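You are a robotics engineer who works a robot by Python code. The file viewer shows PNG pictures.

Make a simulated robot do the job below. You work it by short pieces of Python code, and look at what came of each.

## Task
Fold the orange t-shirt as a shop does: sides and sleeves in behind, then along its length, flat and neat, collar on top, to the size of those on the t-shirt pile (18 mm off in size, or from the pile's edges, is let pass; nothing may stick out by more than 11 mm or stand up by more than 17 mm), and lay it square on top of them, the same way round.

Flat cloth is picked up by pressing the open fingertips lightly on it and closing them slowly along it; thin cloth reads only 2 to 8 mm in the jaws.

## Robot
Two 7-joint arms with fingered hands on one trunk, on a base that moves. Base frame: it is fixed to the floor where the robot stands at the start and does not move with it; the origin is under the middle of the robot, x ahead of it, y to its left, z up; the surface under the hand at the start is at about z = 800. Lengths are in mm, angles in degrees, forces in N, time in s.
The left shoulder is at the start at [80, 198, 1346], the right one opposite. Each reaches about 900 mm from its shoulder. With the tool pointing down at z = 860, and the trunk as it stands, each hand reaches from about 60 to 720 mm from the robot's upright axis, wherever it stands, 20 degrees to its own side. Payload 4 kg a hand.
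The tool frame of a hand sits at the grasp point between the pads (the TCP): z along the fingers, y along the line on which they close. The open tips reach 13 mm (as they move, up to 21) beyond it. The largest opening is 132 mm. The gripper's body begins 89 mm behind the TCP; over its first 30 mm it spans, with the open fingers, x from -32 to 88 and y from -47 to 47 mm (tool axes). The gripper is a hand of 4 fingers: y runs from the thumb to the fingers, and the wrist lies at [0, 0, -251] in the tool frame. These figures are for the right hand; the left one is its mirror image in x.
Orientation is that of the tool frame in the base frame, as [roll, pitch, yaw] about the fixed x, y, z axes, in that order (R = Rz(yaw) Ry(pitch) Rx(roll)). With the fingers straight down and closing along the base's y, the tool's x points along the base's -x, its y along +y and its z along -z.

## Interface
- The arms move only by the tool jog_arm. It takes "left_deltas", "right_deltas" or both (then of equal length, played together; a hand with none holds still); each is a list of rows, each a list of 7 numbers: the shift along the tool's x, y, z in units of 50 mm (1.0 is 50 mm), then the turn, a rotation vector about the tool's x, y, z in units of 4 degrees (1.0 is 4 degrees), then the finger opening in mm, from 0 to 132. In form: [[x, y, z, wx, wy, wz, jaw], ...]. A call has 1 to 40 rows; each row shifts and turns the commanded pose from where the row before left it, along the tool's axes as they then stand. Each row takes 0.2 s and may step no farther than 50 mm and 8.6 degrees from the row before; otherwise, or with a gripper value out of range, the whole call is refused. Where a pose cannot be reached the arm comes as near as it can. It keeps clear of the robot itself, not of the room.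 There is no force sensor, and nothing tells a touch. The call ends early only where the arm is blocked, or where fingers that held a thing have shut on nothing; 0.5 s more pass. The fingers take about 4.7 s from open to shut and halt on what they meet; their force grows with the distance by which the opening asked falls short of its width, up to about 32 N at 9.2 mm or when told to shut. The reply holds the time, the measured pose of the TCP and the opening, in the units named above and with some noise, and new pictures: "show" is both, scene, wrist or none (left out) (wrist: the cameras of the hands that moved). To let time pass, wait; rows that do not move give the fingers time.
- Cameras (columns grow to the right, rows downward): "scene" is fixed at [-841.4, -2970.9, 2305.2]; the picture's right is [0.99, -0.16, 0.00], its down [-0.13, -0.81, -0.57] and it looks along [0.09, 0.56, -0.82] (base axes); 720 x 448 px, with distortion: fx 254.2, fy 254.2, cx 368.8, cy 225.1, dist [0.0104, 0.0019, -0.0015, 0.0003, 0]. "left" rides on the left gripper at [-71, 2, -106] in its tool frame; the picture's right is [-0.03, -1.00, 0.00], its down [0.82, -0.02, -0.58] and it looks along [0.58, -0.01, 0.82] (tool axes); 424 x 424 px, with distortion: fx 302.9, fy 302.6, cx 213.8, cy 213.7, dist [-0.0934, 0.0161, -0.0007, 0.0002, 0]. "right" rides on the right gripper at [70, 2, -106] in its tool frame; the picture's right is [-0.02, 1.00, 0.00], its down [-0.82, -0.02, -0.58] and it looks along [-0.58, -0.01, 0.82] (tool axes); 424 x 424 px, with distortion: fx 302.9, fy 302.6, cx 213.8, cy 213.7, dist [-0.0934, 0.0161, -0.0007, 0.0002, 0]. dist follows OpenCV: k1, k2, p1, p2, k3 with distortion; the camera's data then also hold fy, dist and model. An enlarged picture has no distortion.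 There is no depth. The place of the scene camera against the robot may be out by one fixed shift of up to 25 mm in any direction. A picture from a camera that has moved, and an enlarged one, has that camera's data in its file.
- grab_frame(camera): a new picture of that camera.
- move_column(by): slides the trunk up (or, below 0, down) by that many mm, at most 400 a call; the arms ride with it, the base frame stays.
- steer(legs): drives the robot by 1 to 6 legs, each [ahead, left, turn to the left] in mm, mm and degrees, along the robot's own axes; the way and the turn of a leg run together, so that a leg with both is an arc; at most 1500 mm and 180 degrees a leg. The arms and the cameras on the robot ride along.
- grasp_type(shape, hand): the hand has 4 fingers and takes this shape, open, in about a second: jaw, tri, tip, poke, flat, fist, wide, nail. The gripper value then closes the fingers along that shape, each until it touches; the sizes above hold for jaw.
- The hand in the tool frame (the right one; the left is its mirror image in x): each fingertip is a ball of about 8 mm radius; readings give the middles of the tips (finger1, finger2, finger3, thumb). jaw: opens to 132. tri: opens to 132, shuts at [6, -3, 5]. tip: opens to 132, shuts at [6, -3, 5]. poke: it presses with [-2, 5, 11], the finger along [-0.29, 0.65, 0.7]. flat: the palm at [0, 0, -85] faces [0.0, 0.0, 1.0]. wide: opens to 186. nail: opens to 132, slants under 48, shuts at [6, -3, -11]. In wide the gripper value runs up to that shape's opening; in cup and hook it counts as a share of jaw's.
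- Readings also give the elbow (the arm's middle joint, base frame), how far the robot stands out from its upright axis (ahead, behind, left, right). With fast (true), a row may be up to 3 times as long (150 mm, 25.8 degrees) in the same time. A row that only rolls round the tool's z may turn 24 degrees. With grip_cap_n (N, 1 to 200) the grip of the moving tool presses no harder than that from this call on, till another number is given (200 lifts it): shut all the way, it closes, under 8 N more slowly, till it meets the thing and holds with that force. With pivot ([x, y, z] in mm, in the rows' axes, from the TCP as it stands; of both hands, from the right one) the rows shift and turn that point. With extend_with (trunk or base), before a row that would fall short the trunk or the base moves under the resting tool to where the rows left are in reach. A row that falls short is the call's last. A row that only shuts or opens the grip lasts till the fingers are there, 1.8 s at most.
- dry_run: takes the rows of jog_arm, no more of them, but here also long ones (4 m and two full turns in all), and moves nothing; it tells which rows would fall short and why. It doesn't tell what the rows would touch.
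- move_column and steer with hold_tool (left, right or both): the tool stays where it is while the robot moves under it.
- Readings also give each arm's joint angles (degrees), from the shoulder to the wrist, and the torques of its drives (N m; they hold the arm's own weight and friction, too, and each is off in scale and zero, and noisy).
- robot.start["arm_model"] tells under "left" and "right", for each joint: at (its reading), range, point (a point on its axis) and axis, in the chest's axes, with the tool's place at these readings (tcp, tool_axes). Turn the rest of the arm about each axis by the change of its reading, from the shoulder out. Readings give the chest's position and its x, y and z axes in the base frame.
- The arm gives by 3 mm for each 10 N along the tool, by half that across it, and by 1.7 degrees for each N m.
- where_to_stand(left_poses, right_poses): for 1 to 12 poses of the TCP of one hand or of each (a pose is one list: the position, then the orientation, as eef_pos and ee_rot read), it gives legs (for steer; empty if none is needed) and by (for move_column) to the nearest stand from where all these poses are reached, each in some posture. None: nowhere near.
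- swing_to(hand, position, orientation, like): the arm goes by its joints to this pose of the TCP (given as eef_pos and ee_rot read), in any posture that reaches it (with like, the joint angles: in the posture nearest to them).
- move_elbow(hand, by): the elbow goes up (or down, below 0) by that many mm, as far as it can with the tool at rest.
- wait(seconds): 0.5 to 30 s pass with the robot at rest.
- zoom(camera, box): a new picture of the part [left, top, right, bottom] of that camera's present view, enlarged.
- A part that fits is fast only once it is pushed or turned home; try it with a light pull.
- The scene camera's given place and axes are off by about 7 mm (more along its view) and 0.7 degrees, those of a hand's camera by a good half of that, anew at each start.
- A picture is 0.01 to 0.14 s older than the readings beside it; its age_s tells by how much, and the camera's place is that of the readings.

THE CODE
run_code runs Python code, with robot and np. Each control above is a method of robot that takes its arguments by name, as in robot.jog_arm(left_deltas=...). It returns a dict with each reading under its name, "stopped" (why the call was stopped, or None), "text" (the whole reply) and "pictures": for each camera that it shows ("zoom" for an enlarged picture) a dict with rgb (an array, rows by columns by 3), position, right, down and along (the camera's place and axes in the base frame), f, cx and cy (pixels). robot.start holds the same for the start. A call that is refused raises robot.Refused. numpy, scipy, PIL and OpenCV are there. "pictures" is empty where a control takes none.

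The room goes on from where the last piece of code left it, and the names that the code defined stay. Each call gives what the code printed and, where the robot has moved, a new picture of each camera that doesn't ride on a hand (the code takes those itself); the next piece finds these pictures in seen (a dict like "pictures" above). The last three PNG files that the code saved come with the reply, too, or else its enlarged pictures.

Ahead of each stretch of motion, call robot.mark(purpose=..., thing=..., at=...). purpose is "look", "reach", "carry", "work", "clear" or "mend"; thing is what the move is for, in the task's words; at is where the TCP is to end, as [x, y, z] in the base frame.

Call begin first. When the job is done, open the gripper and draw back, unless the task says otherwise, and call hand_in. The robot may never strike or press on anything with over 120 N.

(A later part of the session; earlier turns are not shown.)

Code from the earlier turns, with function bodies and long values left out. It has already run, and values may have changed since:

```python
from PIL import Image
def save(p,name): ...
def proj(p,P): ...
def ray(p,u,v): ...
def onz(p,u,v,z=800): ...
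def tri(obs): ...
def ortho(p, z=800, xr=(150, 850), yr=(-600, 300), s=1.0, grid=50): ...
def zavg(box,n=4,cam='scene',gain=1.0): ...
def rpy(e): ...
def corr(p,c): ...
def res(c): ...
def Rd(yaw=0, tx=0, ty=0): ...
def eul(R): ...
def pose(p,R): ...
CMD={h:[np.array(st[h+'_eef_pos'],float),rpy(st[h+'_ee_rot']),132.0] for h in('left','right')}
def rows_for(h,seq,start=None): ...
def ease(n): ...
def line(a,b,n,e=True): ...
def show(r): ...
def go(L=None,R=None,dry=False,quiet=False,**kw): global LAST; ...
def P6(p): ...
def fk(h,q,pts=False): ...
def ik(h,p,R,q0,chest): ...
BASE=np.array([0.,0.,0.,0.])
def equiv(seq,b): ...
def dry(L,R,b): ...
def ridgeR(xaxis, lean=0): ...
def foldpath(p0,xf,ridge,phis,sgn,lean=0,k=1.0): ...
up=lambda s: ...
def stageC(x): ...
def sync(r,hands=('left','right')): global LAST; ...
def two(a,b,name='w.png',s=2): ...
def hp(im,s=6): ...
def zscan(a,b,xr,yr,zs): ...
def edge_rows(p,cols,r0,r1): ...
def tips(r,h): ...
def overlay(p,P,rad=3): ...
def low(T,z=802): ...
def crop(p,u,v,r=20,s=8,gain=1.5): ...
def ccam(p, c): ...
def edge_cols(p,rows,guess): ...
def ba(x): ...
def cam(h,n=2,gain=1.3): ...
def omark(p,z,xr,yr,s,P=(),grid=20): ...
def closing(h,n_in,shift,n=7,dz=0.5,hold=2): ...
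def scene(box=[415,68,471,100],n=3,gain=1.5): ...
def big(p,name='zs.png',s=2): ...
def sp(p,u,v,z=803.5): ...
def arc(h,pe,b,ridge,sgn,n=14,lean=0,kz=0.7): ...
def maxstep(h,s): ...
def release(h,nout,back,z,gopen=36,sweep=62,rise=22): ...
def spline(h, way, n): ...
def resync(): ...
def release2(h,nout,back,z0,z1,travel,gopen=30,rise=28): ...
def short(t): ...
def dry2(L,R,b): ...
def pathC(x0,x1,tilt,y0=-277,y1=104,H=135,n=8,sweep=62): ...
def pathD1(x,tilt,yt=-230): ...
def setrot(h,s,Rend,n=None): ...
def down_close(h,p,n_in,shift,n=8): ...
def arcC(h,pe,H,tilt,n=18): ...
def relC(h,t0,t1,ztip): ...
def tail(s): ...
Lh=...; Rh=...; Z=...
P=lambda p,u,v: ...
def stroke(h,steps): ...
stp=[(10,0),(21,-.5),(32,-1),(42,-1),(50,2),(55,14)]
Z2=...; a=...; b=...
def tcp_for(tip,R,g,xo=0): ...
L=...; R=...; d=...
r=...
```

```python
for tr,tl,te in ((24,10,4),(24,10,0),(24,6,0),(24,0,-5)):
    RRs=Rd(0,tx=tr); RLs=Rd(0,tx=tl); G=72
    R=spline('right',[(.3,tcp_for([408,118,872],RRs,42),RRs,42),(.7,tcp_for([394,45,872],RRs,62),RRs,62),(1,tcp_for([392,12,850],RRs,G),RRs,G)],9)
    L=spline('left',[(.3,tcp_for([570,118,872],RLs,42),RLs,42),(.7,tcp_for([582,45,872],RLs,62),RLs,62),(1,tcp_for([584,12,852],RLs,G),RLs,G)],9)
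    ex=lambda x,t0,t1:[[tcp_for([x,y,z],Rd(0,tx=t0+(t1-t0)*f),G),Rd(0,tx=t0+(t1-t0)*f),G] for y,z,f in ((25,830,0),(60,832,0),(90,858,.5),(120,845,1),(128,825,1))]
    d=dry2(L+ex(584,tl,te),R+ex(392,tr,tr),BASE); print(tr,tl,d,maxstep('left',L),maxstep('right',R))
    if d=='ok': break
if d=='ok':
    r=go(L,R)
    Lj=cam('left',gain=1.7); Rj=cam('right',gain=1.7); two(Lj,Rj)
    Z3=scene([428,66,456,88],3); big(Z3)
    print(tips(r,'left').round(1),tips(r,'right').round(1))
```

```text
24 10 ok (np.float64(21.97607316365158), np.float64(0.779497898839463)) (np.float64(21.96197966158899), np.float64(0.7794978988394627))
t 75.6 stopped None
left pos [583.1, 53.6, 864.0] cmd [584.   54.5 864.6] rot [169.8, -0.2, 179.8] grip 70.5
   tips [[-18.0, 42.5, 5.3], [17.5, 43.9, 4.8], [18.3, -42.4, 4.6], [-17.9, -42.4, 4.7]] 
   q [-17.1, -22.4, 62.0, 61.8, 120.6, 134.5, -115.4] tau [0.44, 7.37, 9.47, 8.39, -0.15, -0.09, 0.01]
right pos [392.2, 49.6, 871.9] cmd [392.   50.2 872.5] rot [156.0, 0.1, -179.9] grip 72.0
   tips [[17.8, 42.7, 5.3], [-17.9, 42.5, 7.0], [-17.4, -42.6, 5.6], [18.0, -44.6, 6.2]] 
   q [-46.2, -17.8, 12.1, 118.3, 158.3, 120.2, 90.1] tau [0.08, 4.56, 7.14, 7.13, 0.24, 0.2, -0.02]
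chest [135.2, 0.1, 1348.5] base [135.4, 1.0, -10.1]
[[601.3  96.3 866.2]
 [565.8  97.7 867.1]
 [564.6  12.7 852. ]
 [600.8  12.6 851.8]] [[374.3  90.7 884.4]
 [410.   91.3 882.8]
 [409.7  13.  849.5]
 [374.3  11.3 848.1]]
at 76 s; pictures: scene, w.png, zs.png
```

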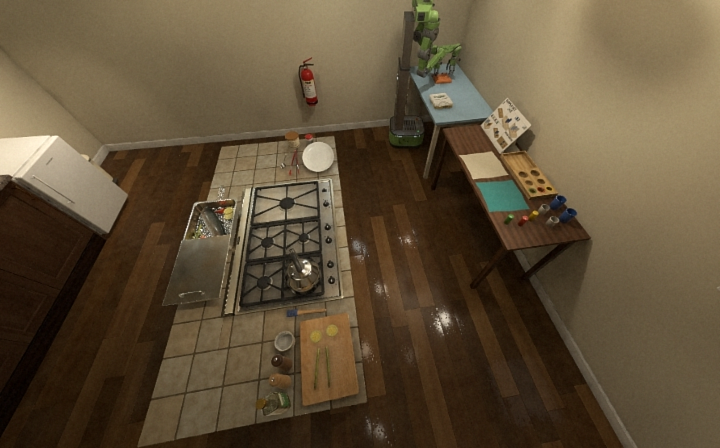

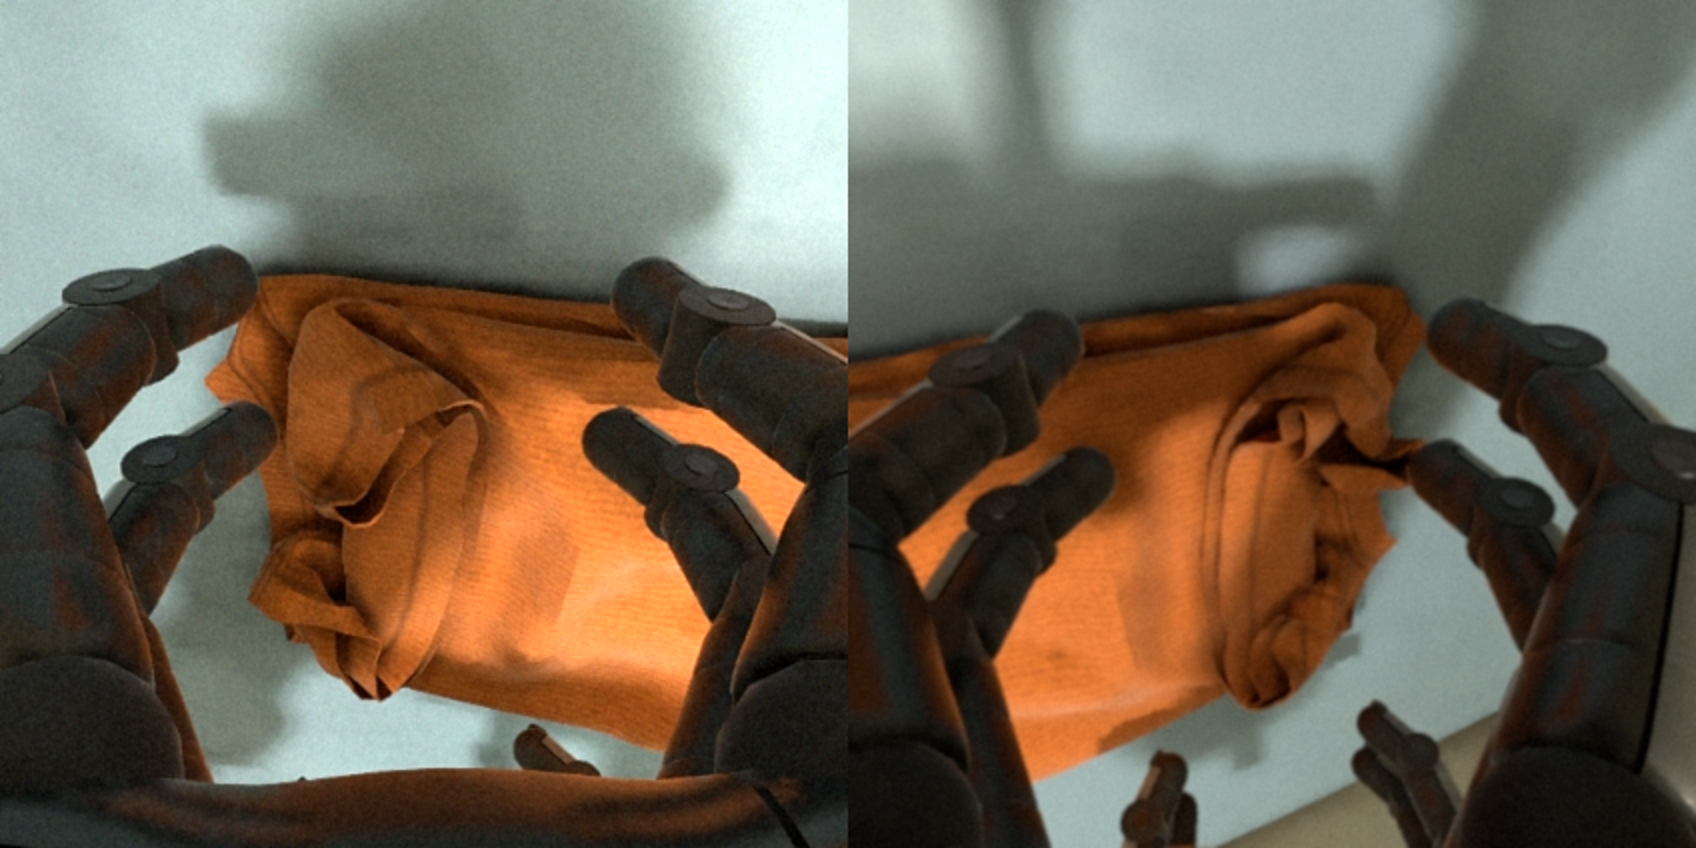

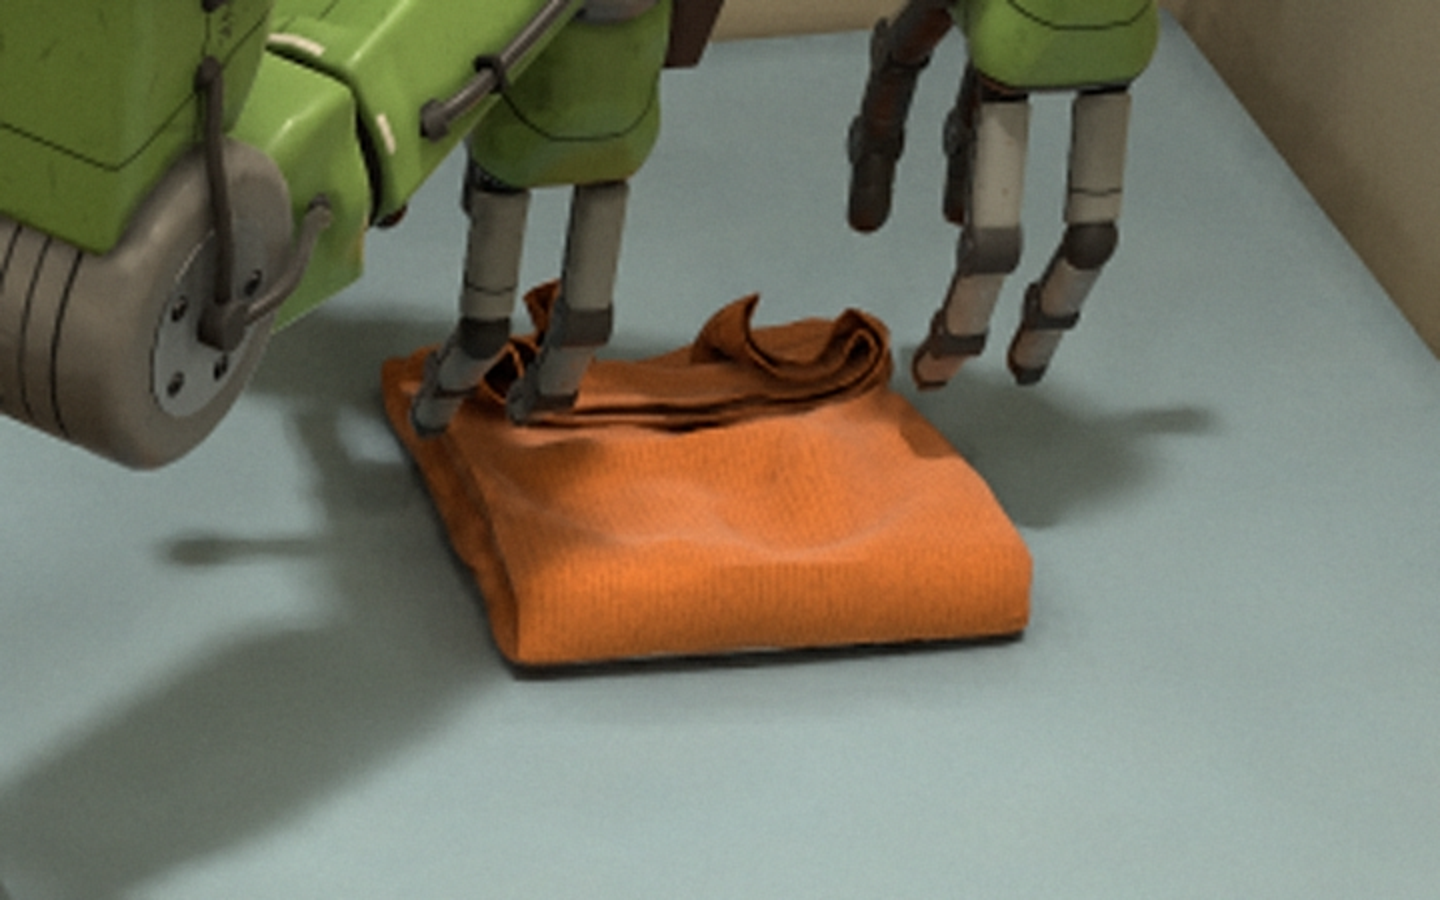

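```python
def curve3(ps,spts,pw,poly):
    poly=np.array(poly,float); dens=np.vstack([np.linspace(a,b,30) for a,b in zip(poly[:-1],poly[1:])])
    out=[]
    for u,v in spts:
        zs=np.arange(805,875,.5); X=np.array([onz(ps,u/2-.25,v/2-.25,z) for z in zs])
        U,V=proj(pw,X); D=np.hypot(U[:,None]-dens[:,0],V[:,None]-dens[:,1]).min(1); i=D.argmin(); out.append((u,v,X[i].round(0),round(D[i],1)))
    return out
S=[(470,335),(475,365),(500,398),(540,420),(620,425),(700,425),(780,415),(840,400),(880,380),(890,345),(875,318)]
PL=np.array([(455,402),(480,402),(488,425),(485,460),(475,510),(462,570),(440,640),(410,680),(390,697)])/2
PR=(np.array([(1290,365),(1262,380),(1235,410),(1212,455),(1204,520),(1203,580),(1215,640),(1230,690),(1255,710)])-[848,0])/2
for a,b in zip(curve3(Z2,S,Lj,PL),curve3(Z2,S,Rj,PR)): print(a,b[2:])
a=zavg([120,130,280,290],2,cam='left',gain=2.0); b=zavg([150,130,310,290],2,cam='right',gain=2.6); two(a,b)
```

```text
(470, 335, array([408.,  76., 844.]), np.float64(9.1)) (array([397.,  47., 858.]), np.float64(0.4))
(475, 365, array([410.,  70., 836.]), np.float64(0.6)) (array([404.,  55., 844.]), np.float64(0.2))
(500, 398, array([419.,  61., 828.]), np.float64(0.1)) (array([417.,  56., 830.]), np.float64(0.4))
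(540, 420, array([433.,  54., 822.]), np.float64(0.1)) (array([433.,  53., 823.]), np.float64(0.3))
(620, 425, array([463.,  49., 820.]), np.float64(0.3)) (array([462.,  46., 822.]), np.float64(0.2))
(700, 425, array([493.,  45., 820.]), np.float64(0.5)) (array([492.,  43., 821.]), np.float64(0.3))
(780, 415, array([522.,  44., 822.]), np.float64(0.8)) (array([522.,  44., 822.]), np.float64(0.2))
(840, 400, array([544.,  43., 826.]), np.float64(0.5)) (array([545.,  45., 825.]), np.float64(0.2))
(880, 380, array([559.,  44., 832.]), np.float64(3.2)) (array([560.,  46., 830.]), np.float64(0.2))
(890, 345, array([562.,  51., 840.]), np.float64(0.4)) (array([563.,  52., 840.]), np.float64(0.6))
(875, 318, array([550.,  42., 855.]), np.float64(0.9)) (array([555.,  52., 850.]), np.float64(5.6))
at 76 s; pictures: w.png
```

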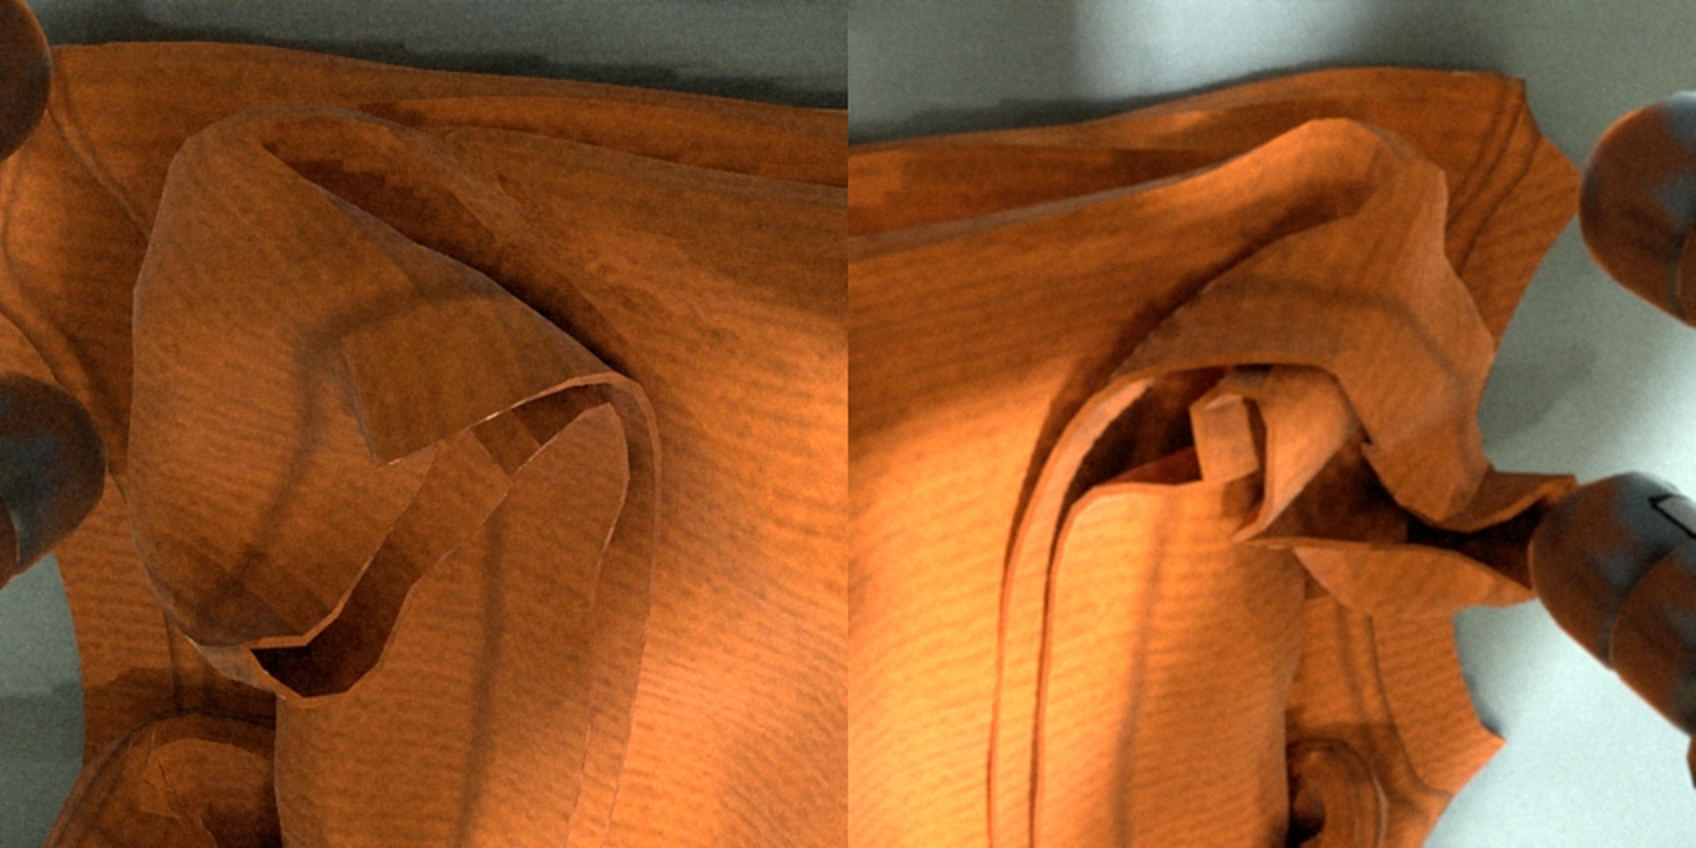

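```python
resync()
PF=[(20,836),(28,827),(42,825),(58,825),(72,833),(84,846),(98,853),(112,852),(124,845),(131,837)]
PN=[(24,833),(36,824),(52,822),(68,822),(81,830),(91,842),(103,849),(116,848),(127,841),(133,833)]
GG=[72,72,72,72,72,67,62,57,52,47]
for te in (4,0,-5):
    tl=np.interp(range(10),[0,3,8],[10,10,te])
    L=[[tcp_for([x,y,z],Rd(0,tx=a),g),Rd(0,tx=a),g] for (y,z),a,g,x in zip(PF,tl,GG,[573,567]+[566]*8)]
    R=[[tcp_for([x,y,z],Rd(0,tx=24),g),Rd(0,tx=24),g] for (y,z),g,x in zip(PN,GG,[399,403]+[404]*8)]
    d=dry2(L,R,BASE); print(te,d)
    if d=='ok': break
if d=='ok':
    r=go(L,R)
    Lk=cam('left',gain=1.7); Rk=cam('right',gain=1.9); two(Lk,Rk)
    Z3=scene([428,66,456,88],3); big(Z3)
```

```text
4 ok
t 78.1 stopped None
left pos [567.0, 162.3, 844.6] cmd [566.  162.1 844.2] rot [175.8, 0.1, 179.8] grip 45.3
   tips [[-17.9, 32.1, 4.5], [17.7, 31.0, 5.7], [17.1, -30.7, 5.1], [-18.4, -31.7, 6.0]] 
   q [3.2, -34.3, 61.6, 73.0, 131.6, 125.3, -128.3] tau [-0.15, 5.02, 8.82, 7.86, -0.16, -0.11, 0.01]
right pos [403.7, 160.9, 850.8] cmd [404.  159.7 850.4] rot [156.1, 0.1, -179.9] grip 45.0
   tips [[18.2, 28.7, 5.3], [-18.0, 27.7, 4.9], [-17.8, -29.1, 4.5], [17.8, -30.2, 4.9]] 
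   q [-59.9, -2.5, 9.0, 102.0, 160.0, 109.1, 107.2] tau [0.09, 7.93, 8.73, 7.37, 0.25, -0.02, -0.05]
chest [135.3, 0.9, 1348.6] base [135.4, 1.0, -10.1]
at 79 s; pictures: scene, w.png, zs.png
```

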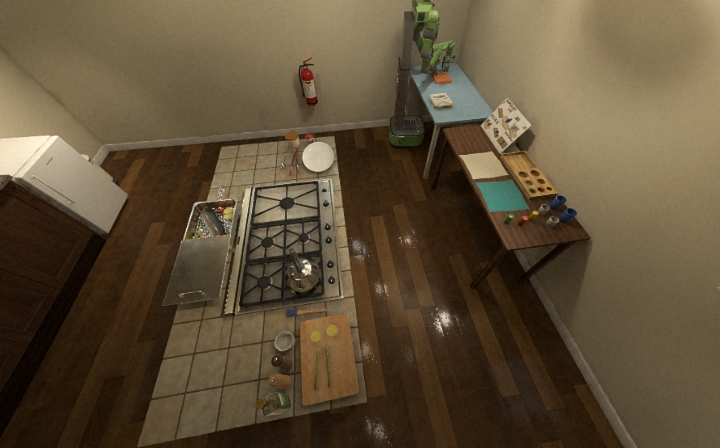

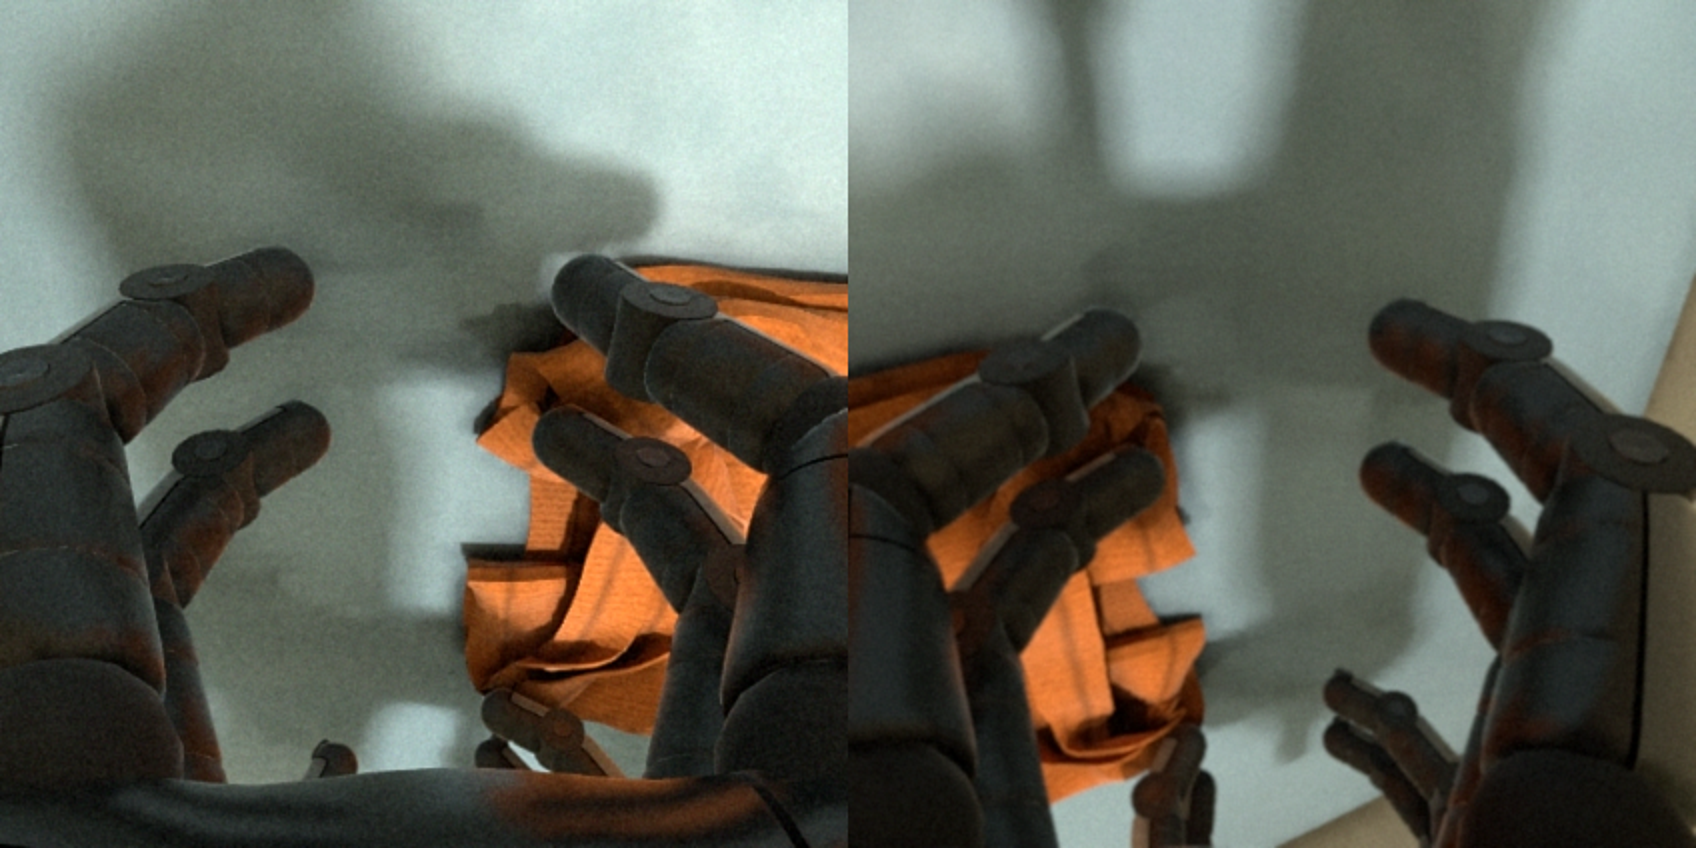

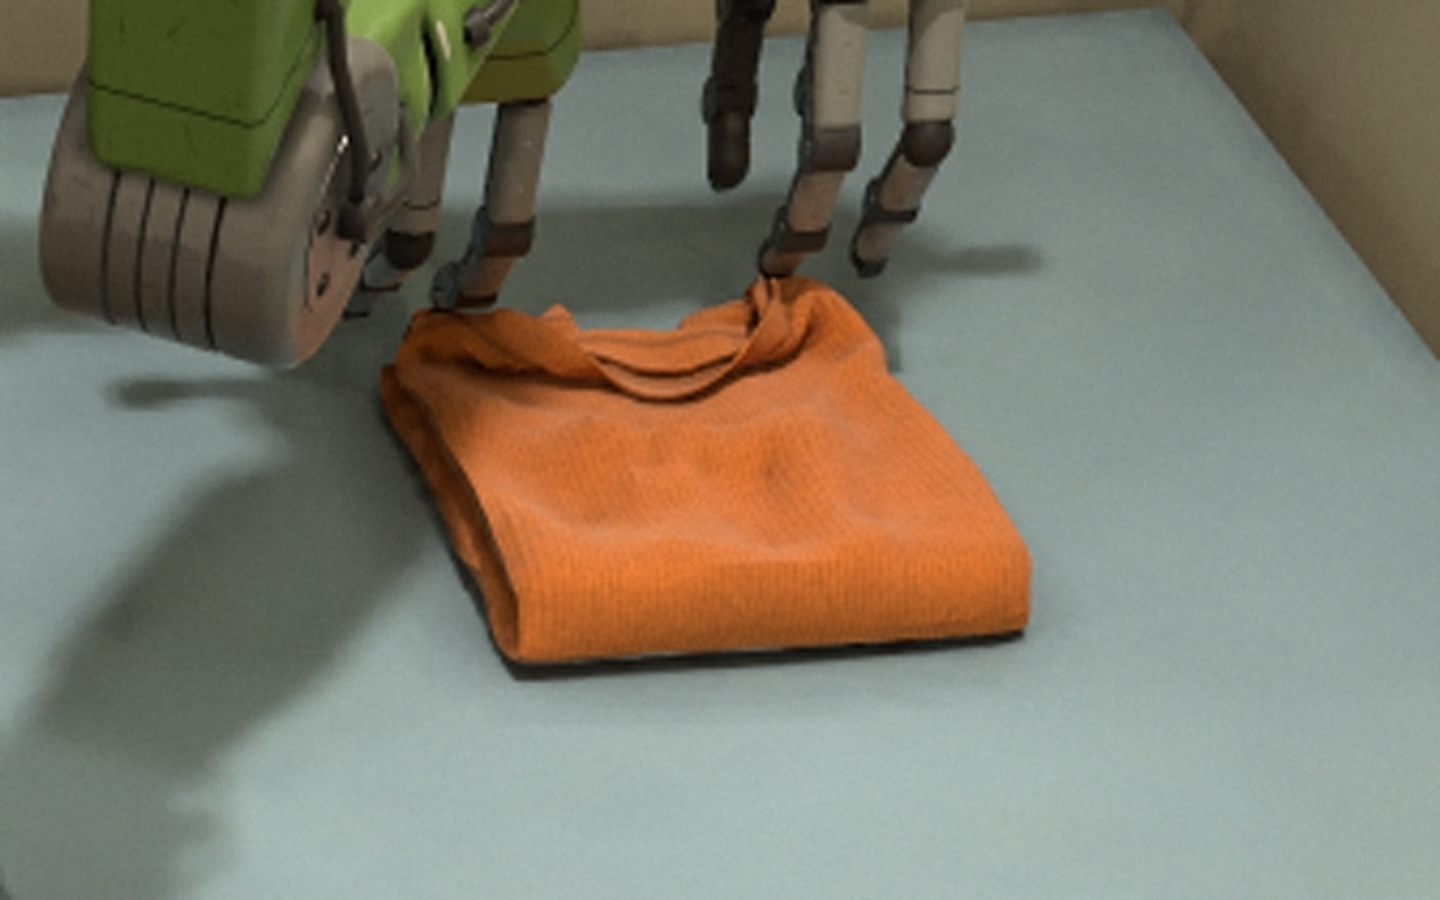

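```python
for u,v in [(590,360),(620,390),(660,401),(700,393),(740,355)]: print([sp(Z3,u,v,z) for z in (820,826,832)])
print('crest',onz(Lk,590/2,560/2,818).round(),onz(Rk,(1098-848)/2,630/2,818).round(),tri([P(Lk,592,555),P(Rk,1102,640)]))
print('near flap corner',tri([P(Lk,465,583),P(Rk,1195,553)]),'far flap corner',tri([P(Lk,477,438),P(Rk,1203,620)]))
a=zavg([215,150,395,380],2,cam='left',gain=1.7); b=zavg([50,170,230,400],2,cam='right',gain=2.2); two(a,b)
```

```text
[array([467., 100., 820.]), array([462.,  88., 826.]), array([457.,  76., 832.])]
[array([471.,  76., 820.]), array([466.,  64., 826.]), array([461.,  51., 832.])]
[array([484.,  66., 820.]), array([478.,  53., 826.]), array([473.,  41., 832.])]
[array([500.,  69., 820.]), array([495.,  57., 826.]), array([489.,  44., 832.])]
[array([524.,  95., 820.]), array([519.,  82., 826.]), array([513.,  70., 832.])]
crest [487. 111. 818.] [491. 113. 818.] (array([492.46561977, 113.01037814, 821.32876582]), [np.float64(0.8377863184288152), np.float64(0.8377863184288402)])
near flap corner (array([470.94270153, 149.70006453, 817.27709692]), [np.float64(0.8361239823800428), np.float64(0.8361239823800751)]) far flap corner (array([522.50218964, 150.42531553, 804.45544389]), [np.float64(0.23660288359814394), np.float64(0.2366028835981476)])
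at 79 s; pictures: w.png
```

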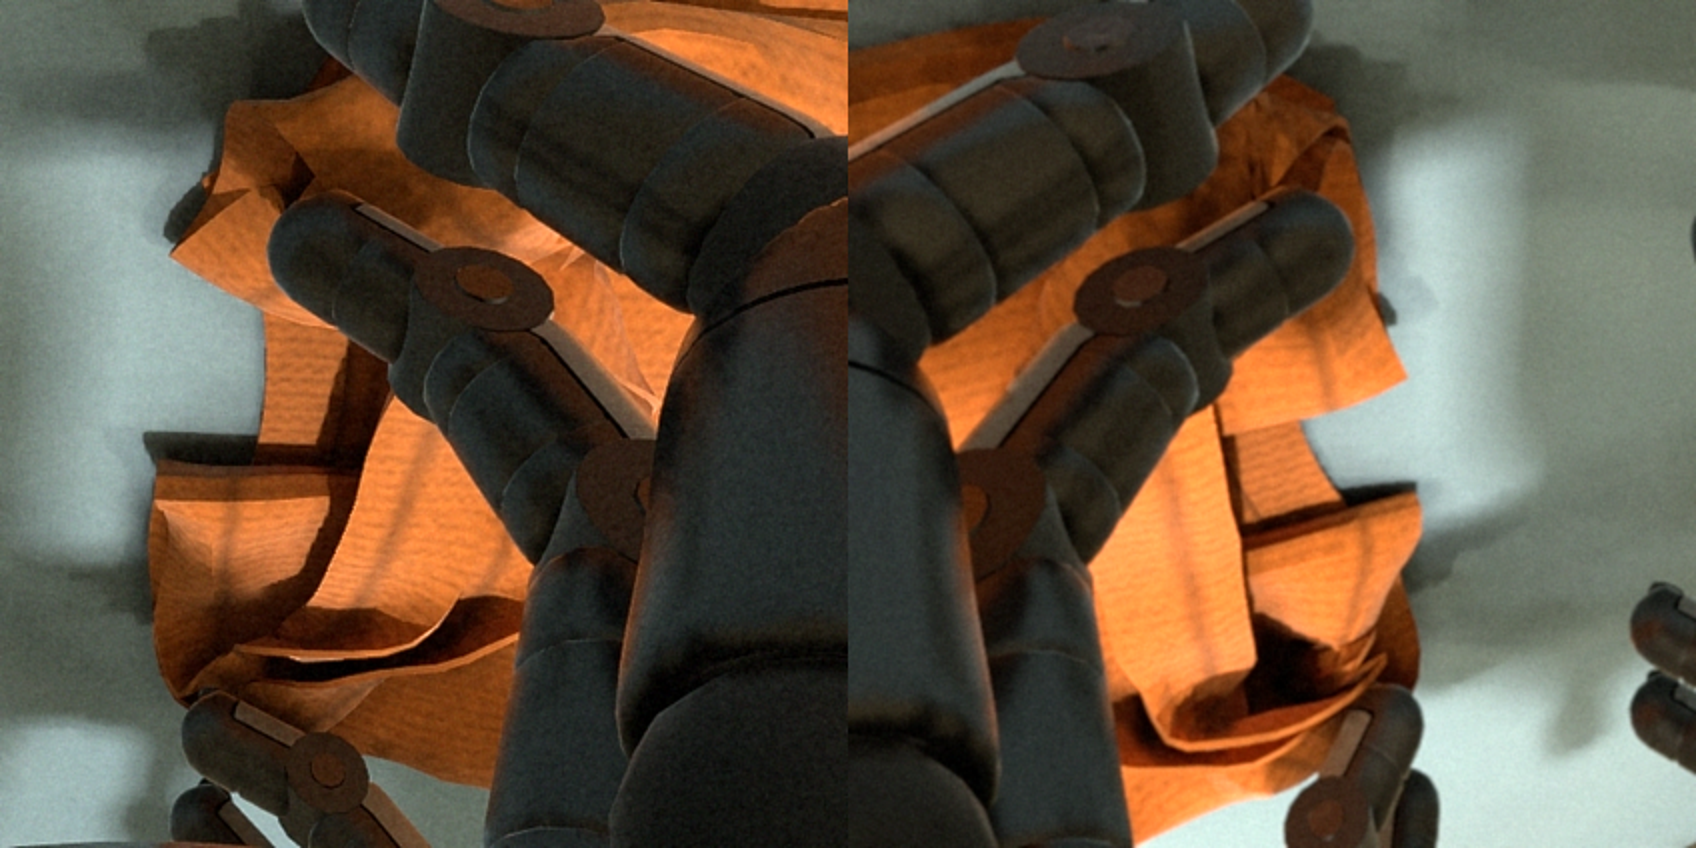

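```python
resync()
robot.mark(purpose='mend',thing='orange t-shirt: turn the middle of the hem out flat',at=[488,175,835])
T=14
RLs=Rd(0,tx=T)
L1_=spline('left',[(.25,tcp_for([560,122,868],Rd(0,tx=4),50),Rd(0,tx=4),50),(.7,tcp_for([510,45,866],Rd(0,tx=9),64),Rd(0,tx=9),64),(1,tcp_for([489,30,838],RLs,72),RLs,72)],9)
R1_=spline('right',[(.2,[402,135,885],Rd(0,tx=23),46),(.65,[400,-40,905],Rd(0,tx=10),46),(1,[402,-85,885],Rd(0),46)],9)
PM=[(40,823),(56,820),(74,820),(89,826),(101,838),(114,846),(128,843),(139,834),(145,826)]
GG=[72,72,72,72,67,62,57,52,47]
L2_=[[tcp_for([488.5,y,z],RLs,g),RLs,g] for (y,z),g in zip(PM,GG)]
L=L1_+L2_; R=R1_+[R1_[-1]]*len(L2_)
d=dry2(L,R,BASE); print(d,maxstep('left',L),maxstep('right',R))
if d=='ok' and maxstep('right',R)[0]<50:
    r=go(L,R)
    Ll=cam('left',gain=1.6); Rl=cam('right',gain=1.6); two(Ll,Rl)
    Z3=scene([428,66,456,88],3); big(Z3)
```

```text
ok (np.float64(27.197498889446436), np.float64(2.0314370154333536)) (np.float64(53.2006631594459), np.float64(3.954313134929764))
at 79 s; pictures: scene
```

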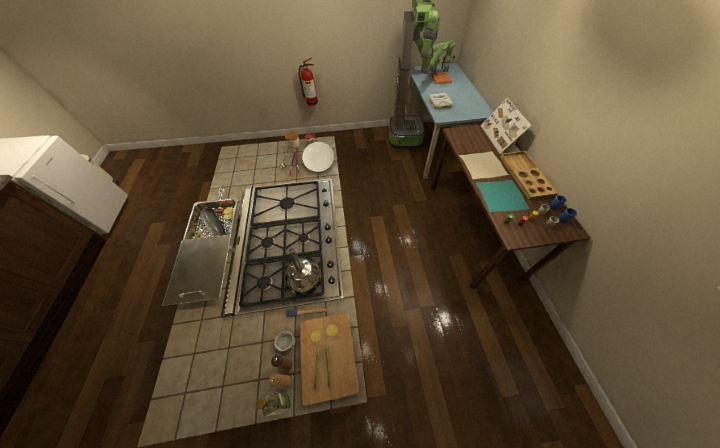

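```python
L1_=spline('left',[(.25,tcp_for([560,122,868],Rd(0,tx=4),50),Rd(0,tx=4),50),(.7,tcp_for([510,45,866],Rd(0,tx=9),64),Rd(0,tx=9),64),(1,tcp_for([489,30,838],RLs,72),RLs,72)],11)
R1_=spline('right',[(.2,[402,135,885],Rd(0,tx=23),46),(.65,[400,-40,905],Rd(0,tx=10),46),(1,[402,-85,885],Rd(0),46)],11)
L=L1_+L2_; R=R1_+[R1_[-1]]*len(L2_)
d=dry2(L,R,BASE); print(d,maxstep('left',L),maxstep('right',R))
if d=='ok' and maxstep('right',R)[0]<50:
    r=go(L,R)
    Ll=cam('left',gain=1.6); Rl=cam('right',gain=1.6); two(Ll,Rl)
    Z3=scene([428,66,456,88],3); big(Z3)
```

```text
ok (np.float64(22.35448247417492), np.float64(1.6738275966926073)) (np.float64(44.27997828579716), np.float64(3.2450747265043725))
t 83.0 stopped None
left pos [488.0, 174.6, 839.4] cmd [488.5 174.4 838.5] rot [165.9, 0.0, 179.7] grip 46.8
   tips [[-18.2, 30.7, 5.6], [17.3, 30.6, 4.9], [17.5, -32.2, 5.0], [-18.1, -30.7, 5.1]] 
   q [-5.8, -49.1, 60.9, 84.6, 122.7, 124.3, -119.9] tau [-0.5, 1.38, 7.56, 8.11, -0.33, -0.09, 0.06]
right pos [401.4, -85.5, 885.2] cmd [402. -85. 885.] rot [-180.0, 0.2, 180.0] grip 47.1
   tips [[16.9, 31.5, 4.9], [-18.8, 30.7, 4.2], [-18.3, -31.3, 5.6], [18.4, -30.4, 5.6]] 
   q [-39.0, -31.1, 35.0, 110.5, 116.4, 152.0, 55.4] tau [0.49, 3.34, 7.66, 6.72, 0.08, 0.07, -0.01]
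chest [134.6, 0.3, 1352.0] base [135.4, 1.0, -10.1]
at 83 s; pictures: scene, w.png, zs.png
```

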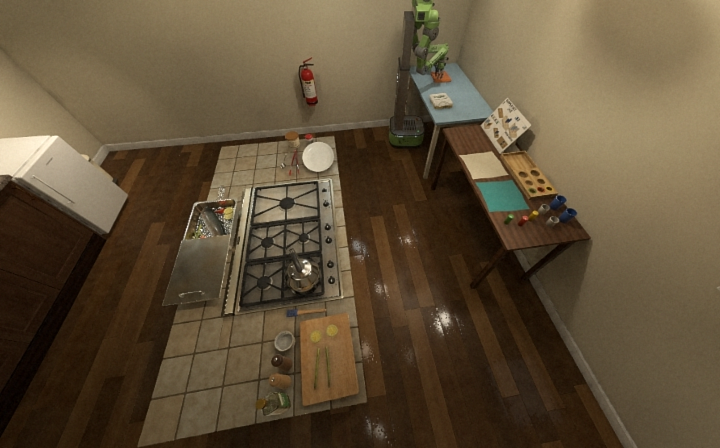

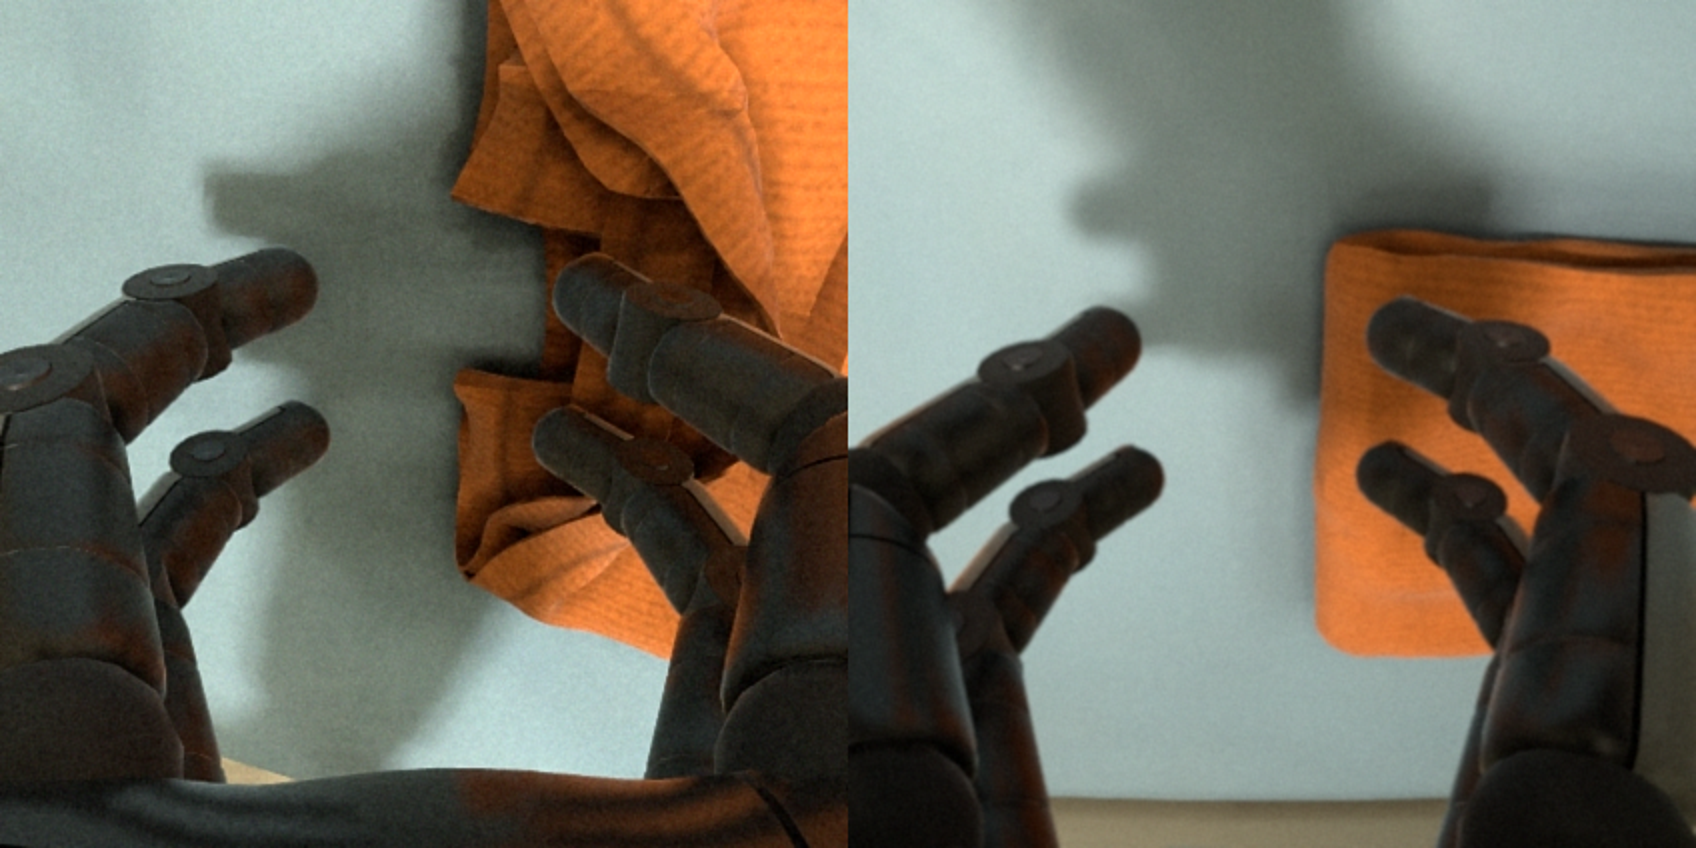

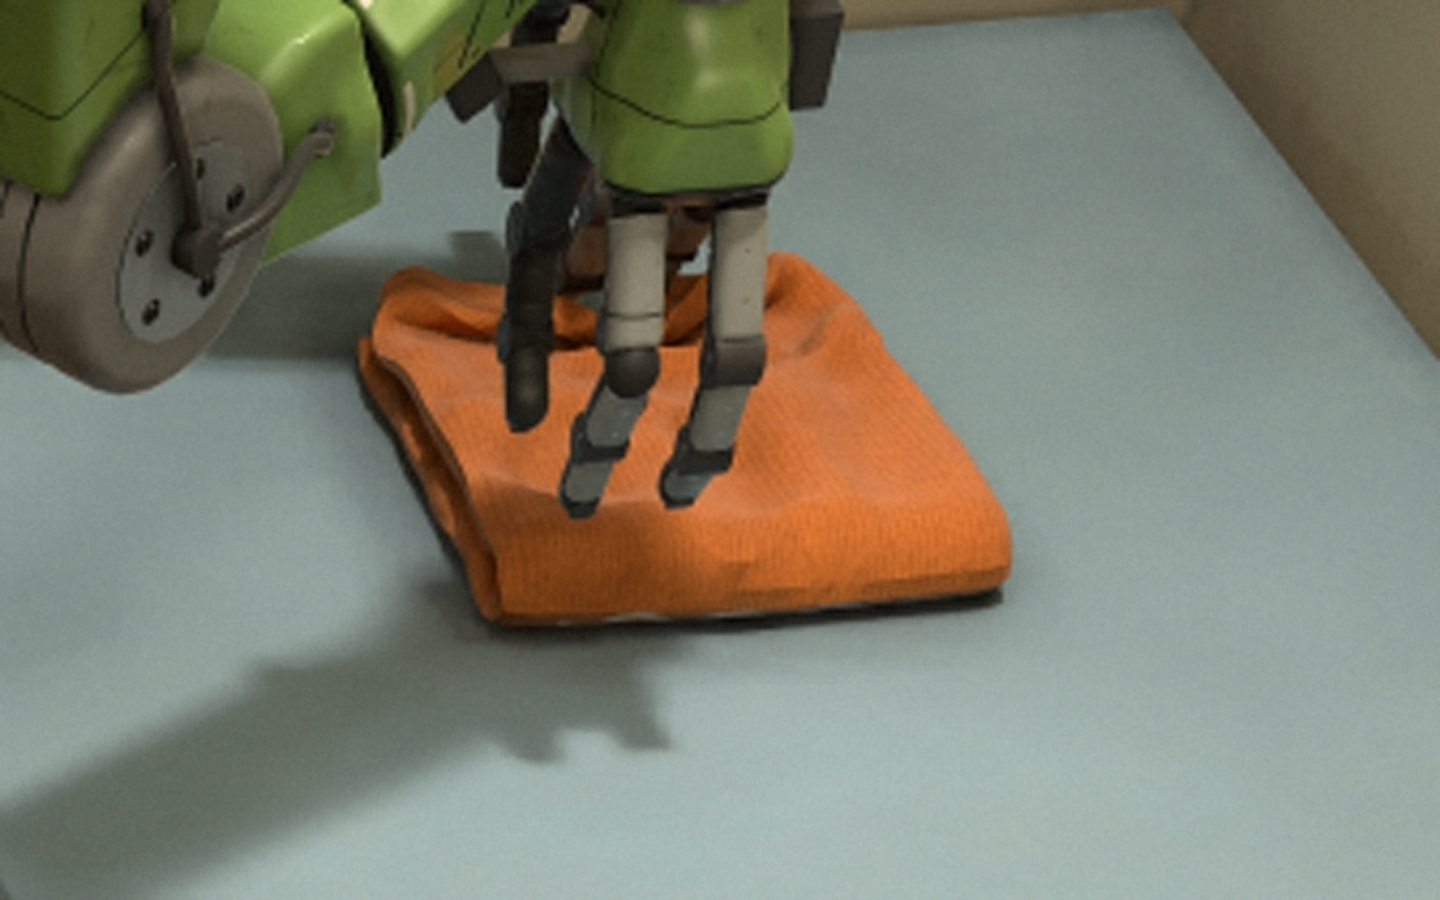

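```python
a=zavg([215,0,424,210],2,cam='left',gain=1.7); b=zavg([215,130,424,340],2,cam='left',gain=2.2); two(a,b)
a=omark(Ll,815,(380,600),(0,220),3.6,tips(r,'left')); b=omark(Rl,822,(380,600),(-140,80),3.6,tips(r,'right'))
Image.fromarray(np.hstack([a,b])).save('o2.png')
Z4=scene([432,70,448,82],5); big(Z4)
```

```text
at 83 s; pictures: w.png, o2.png, zs.png
```

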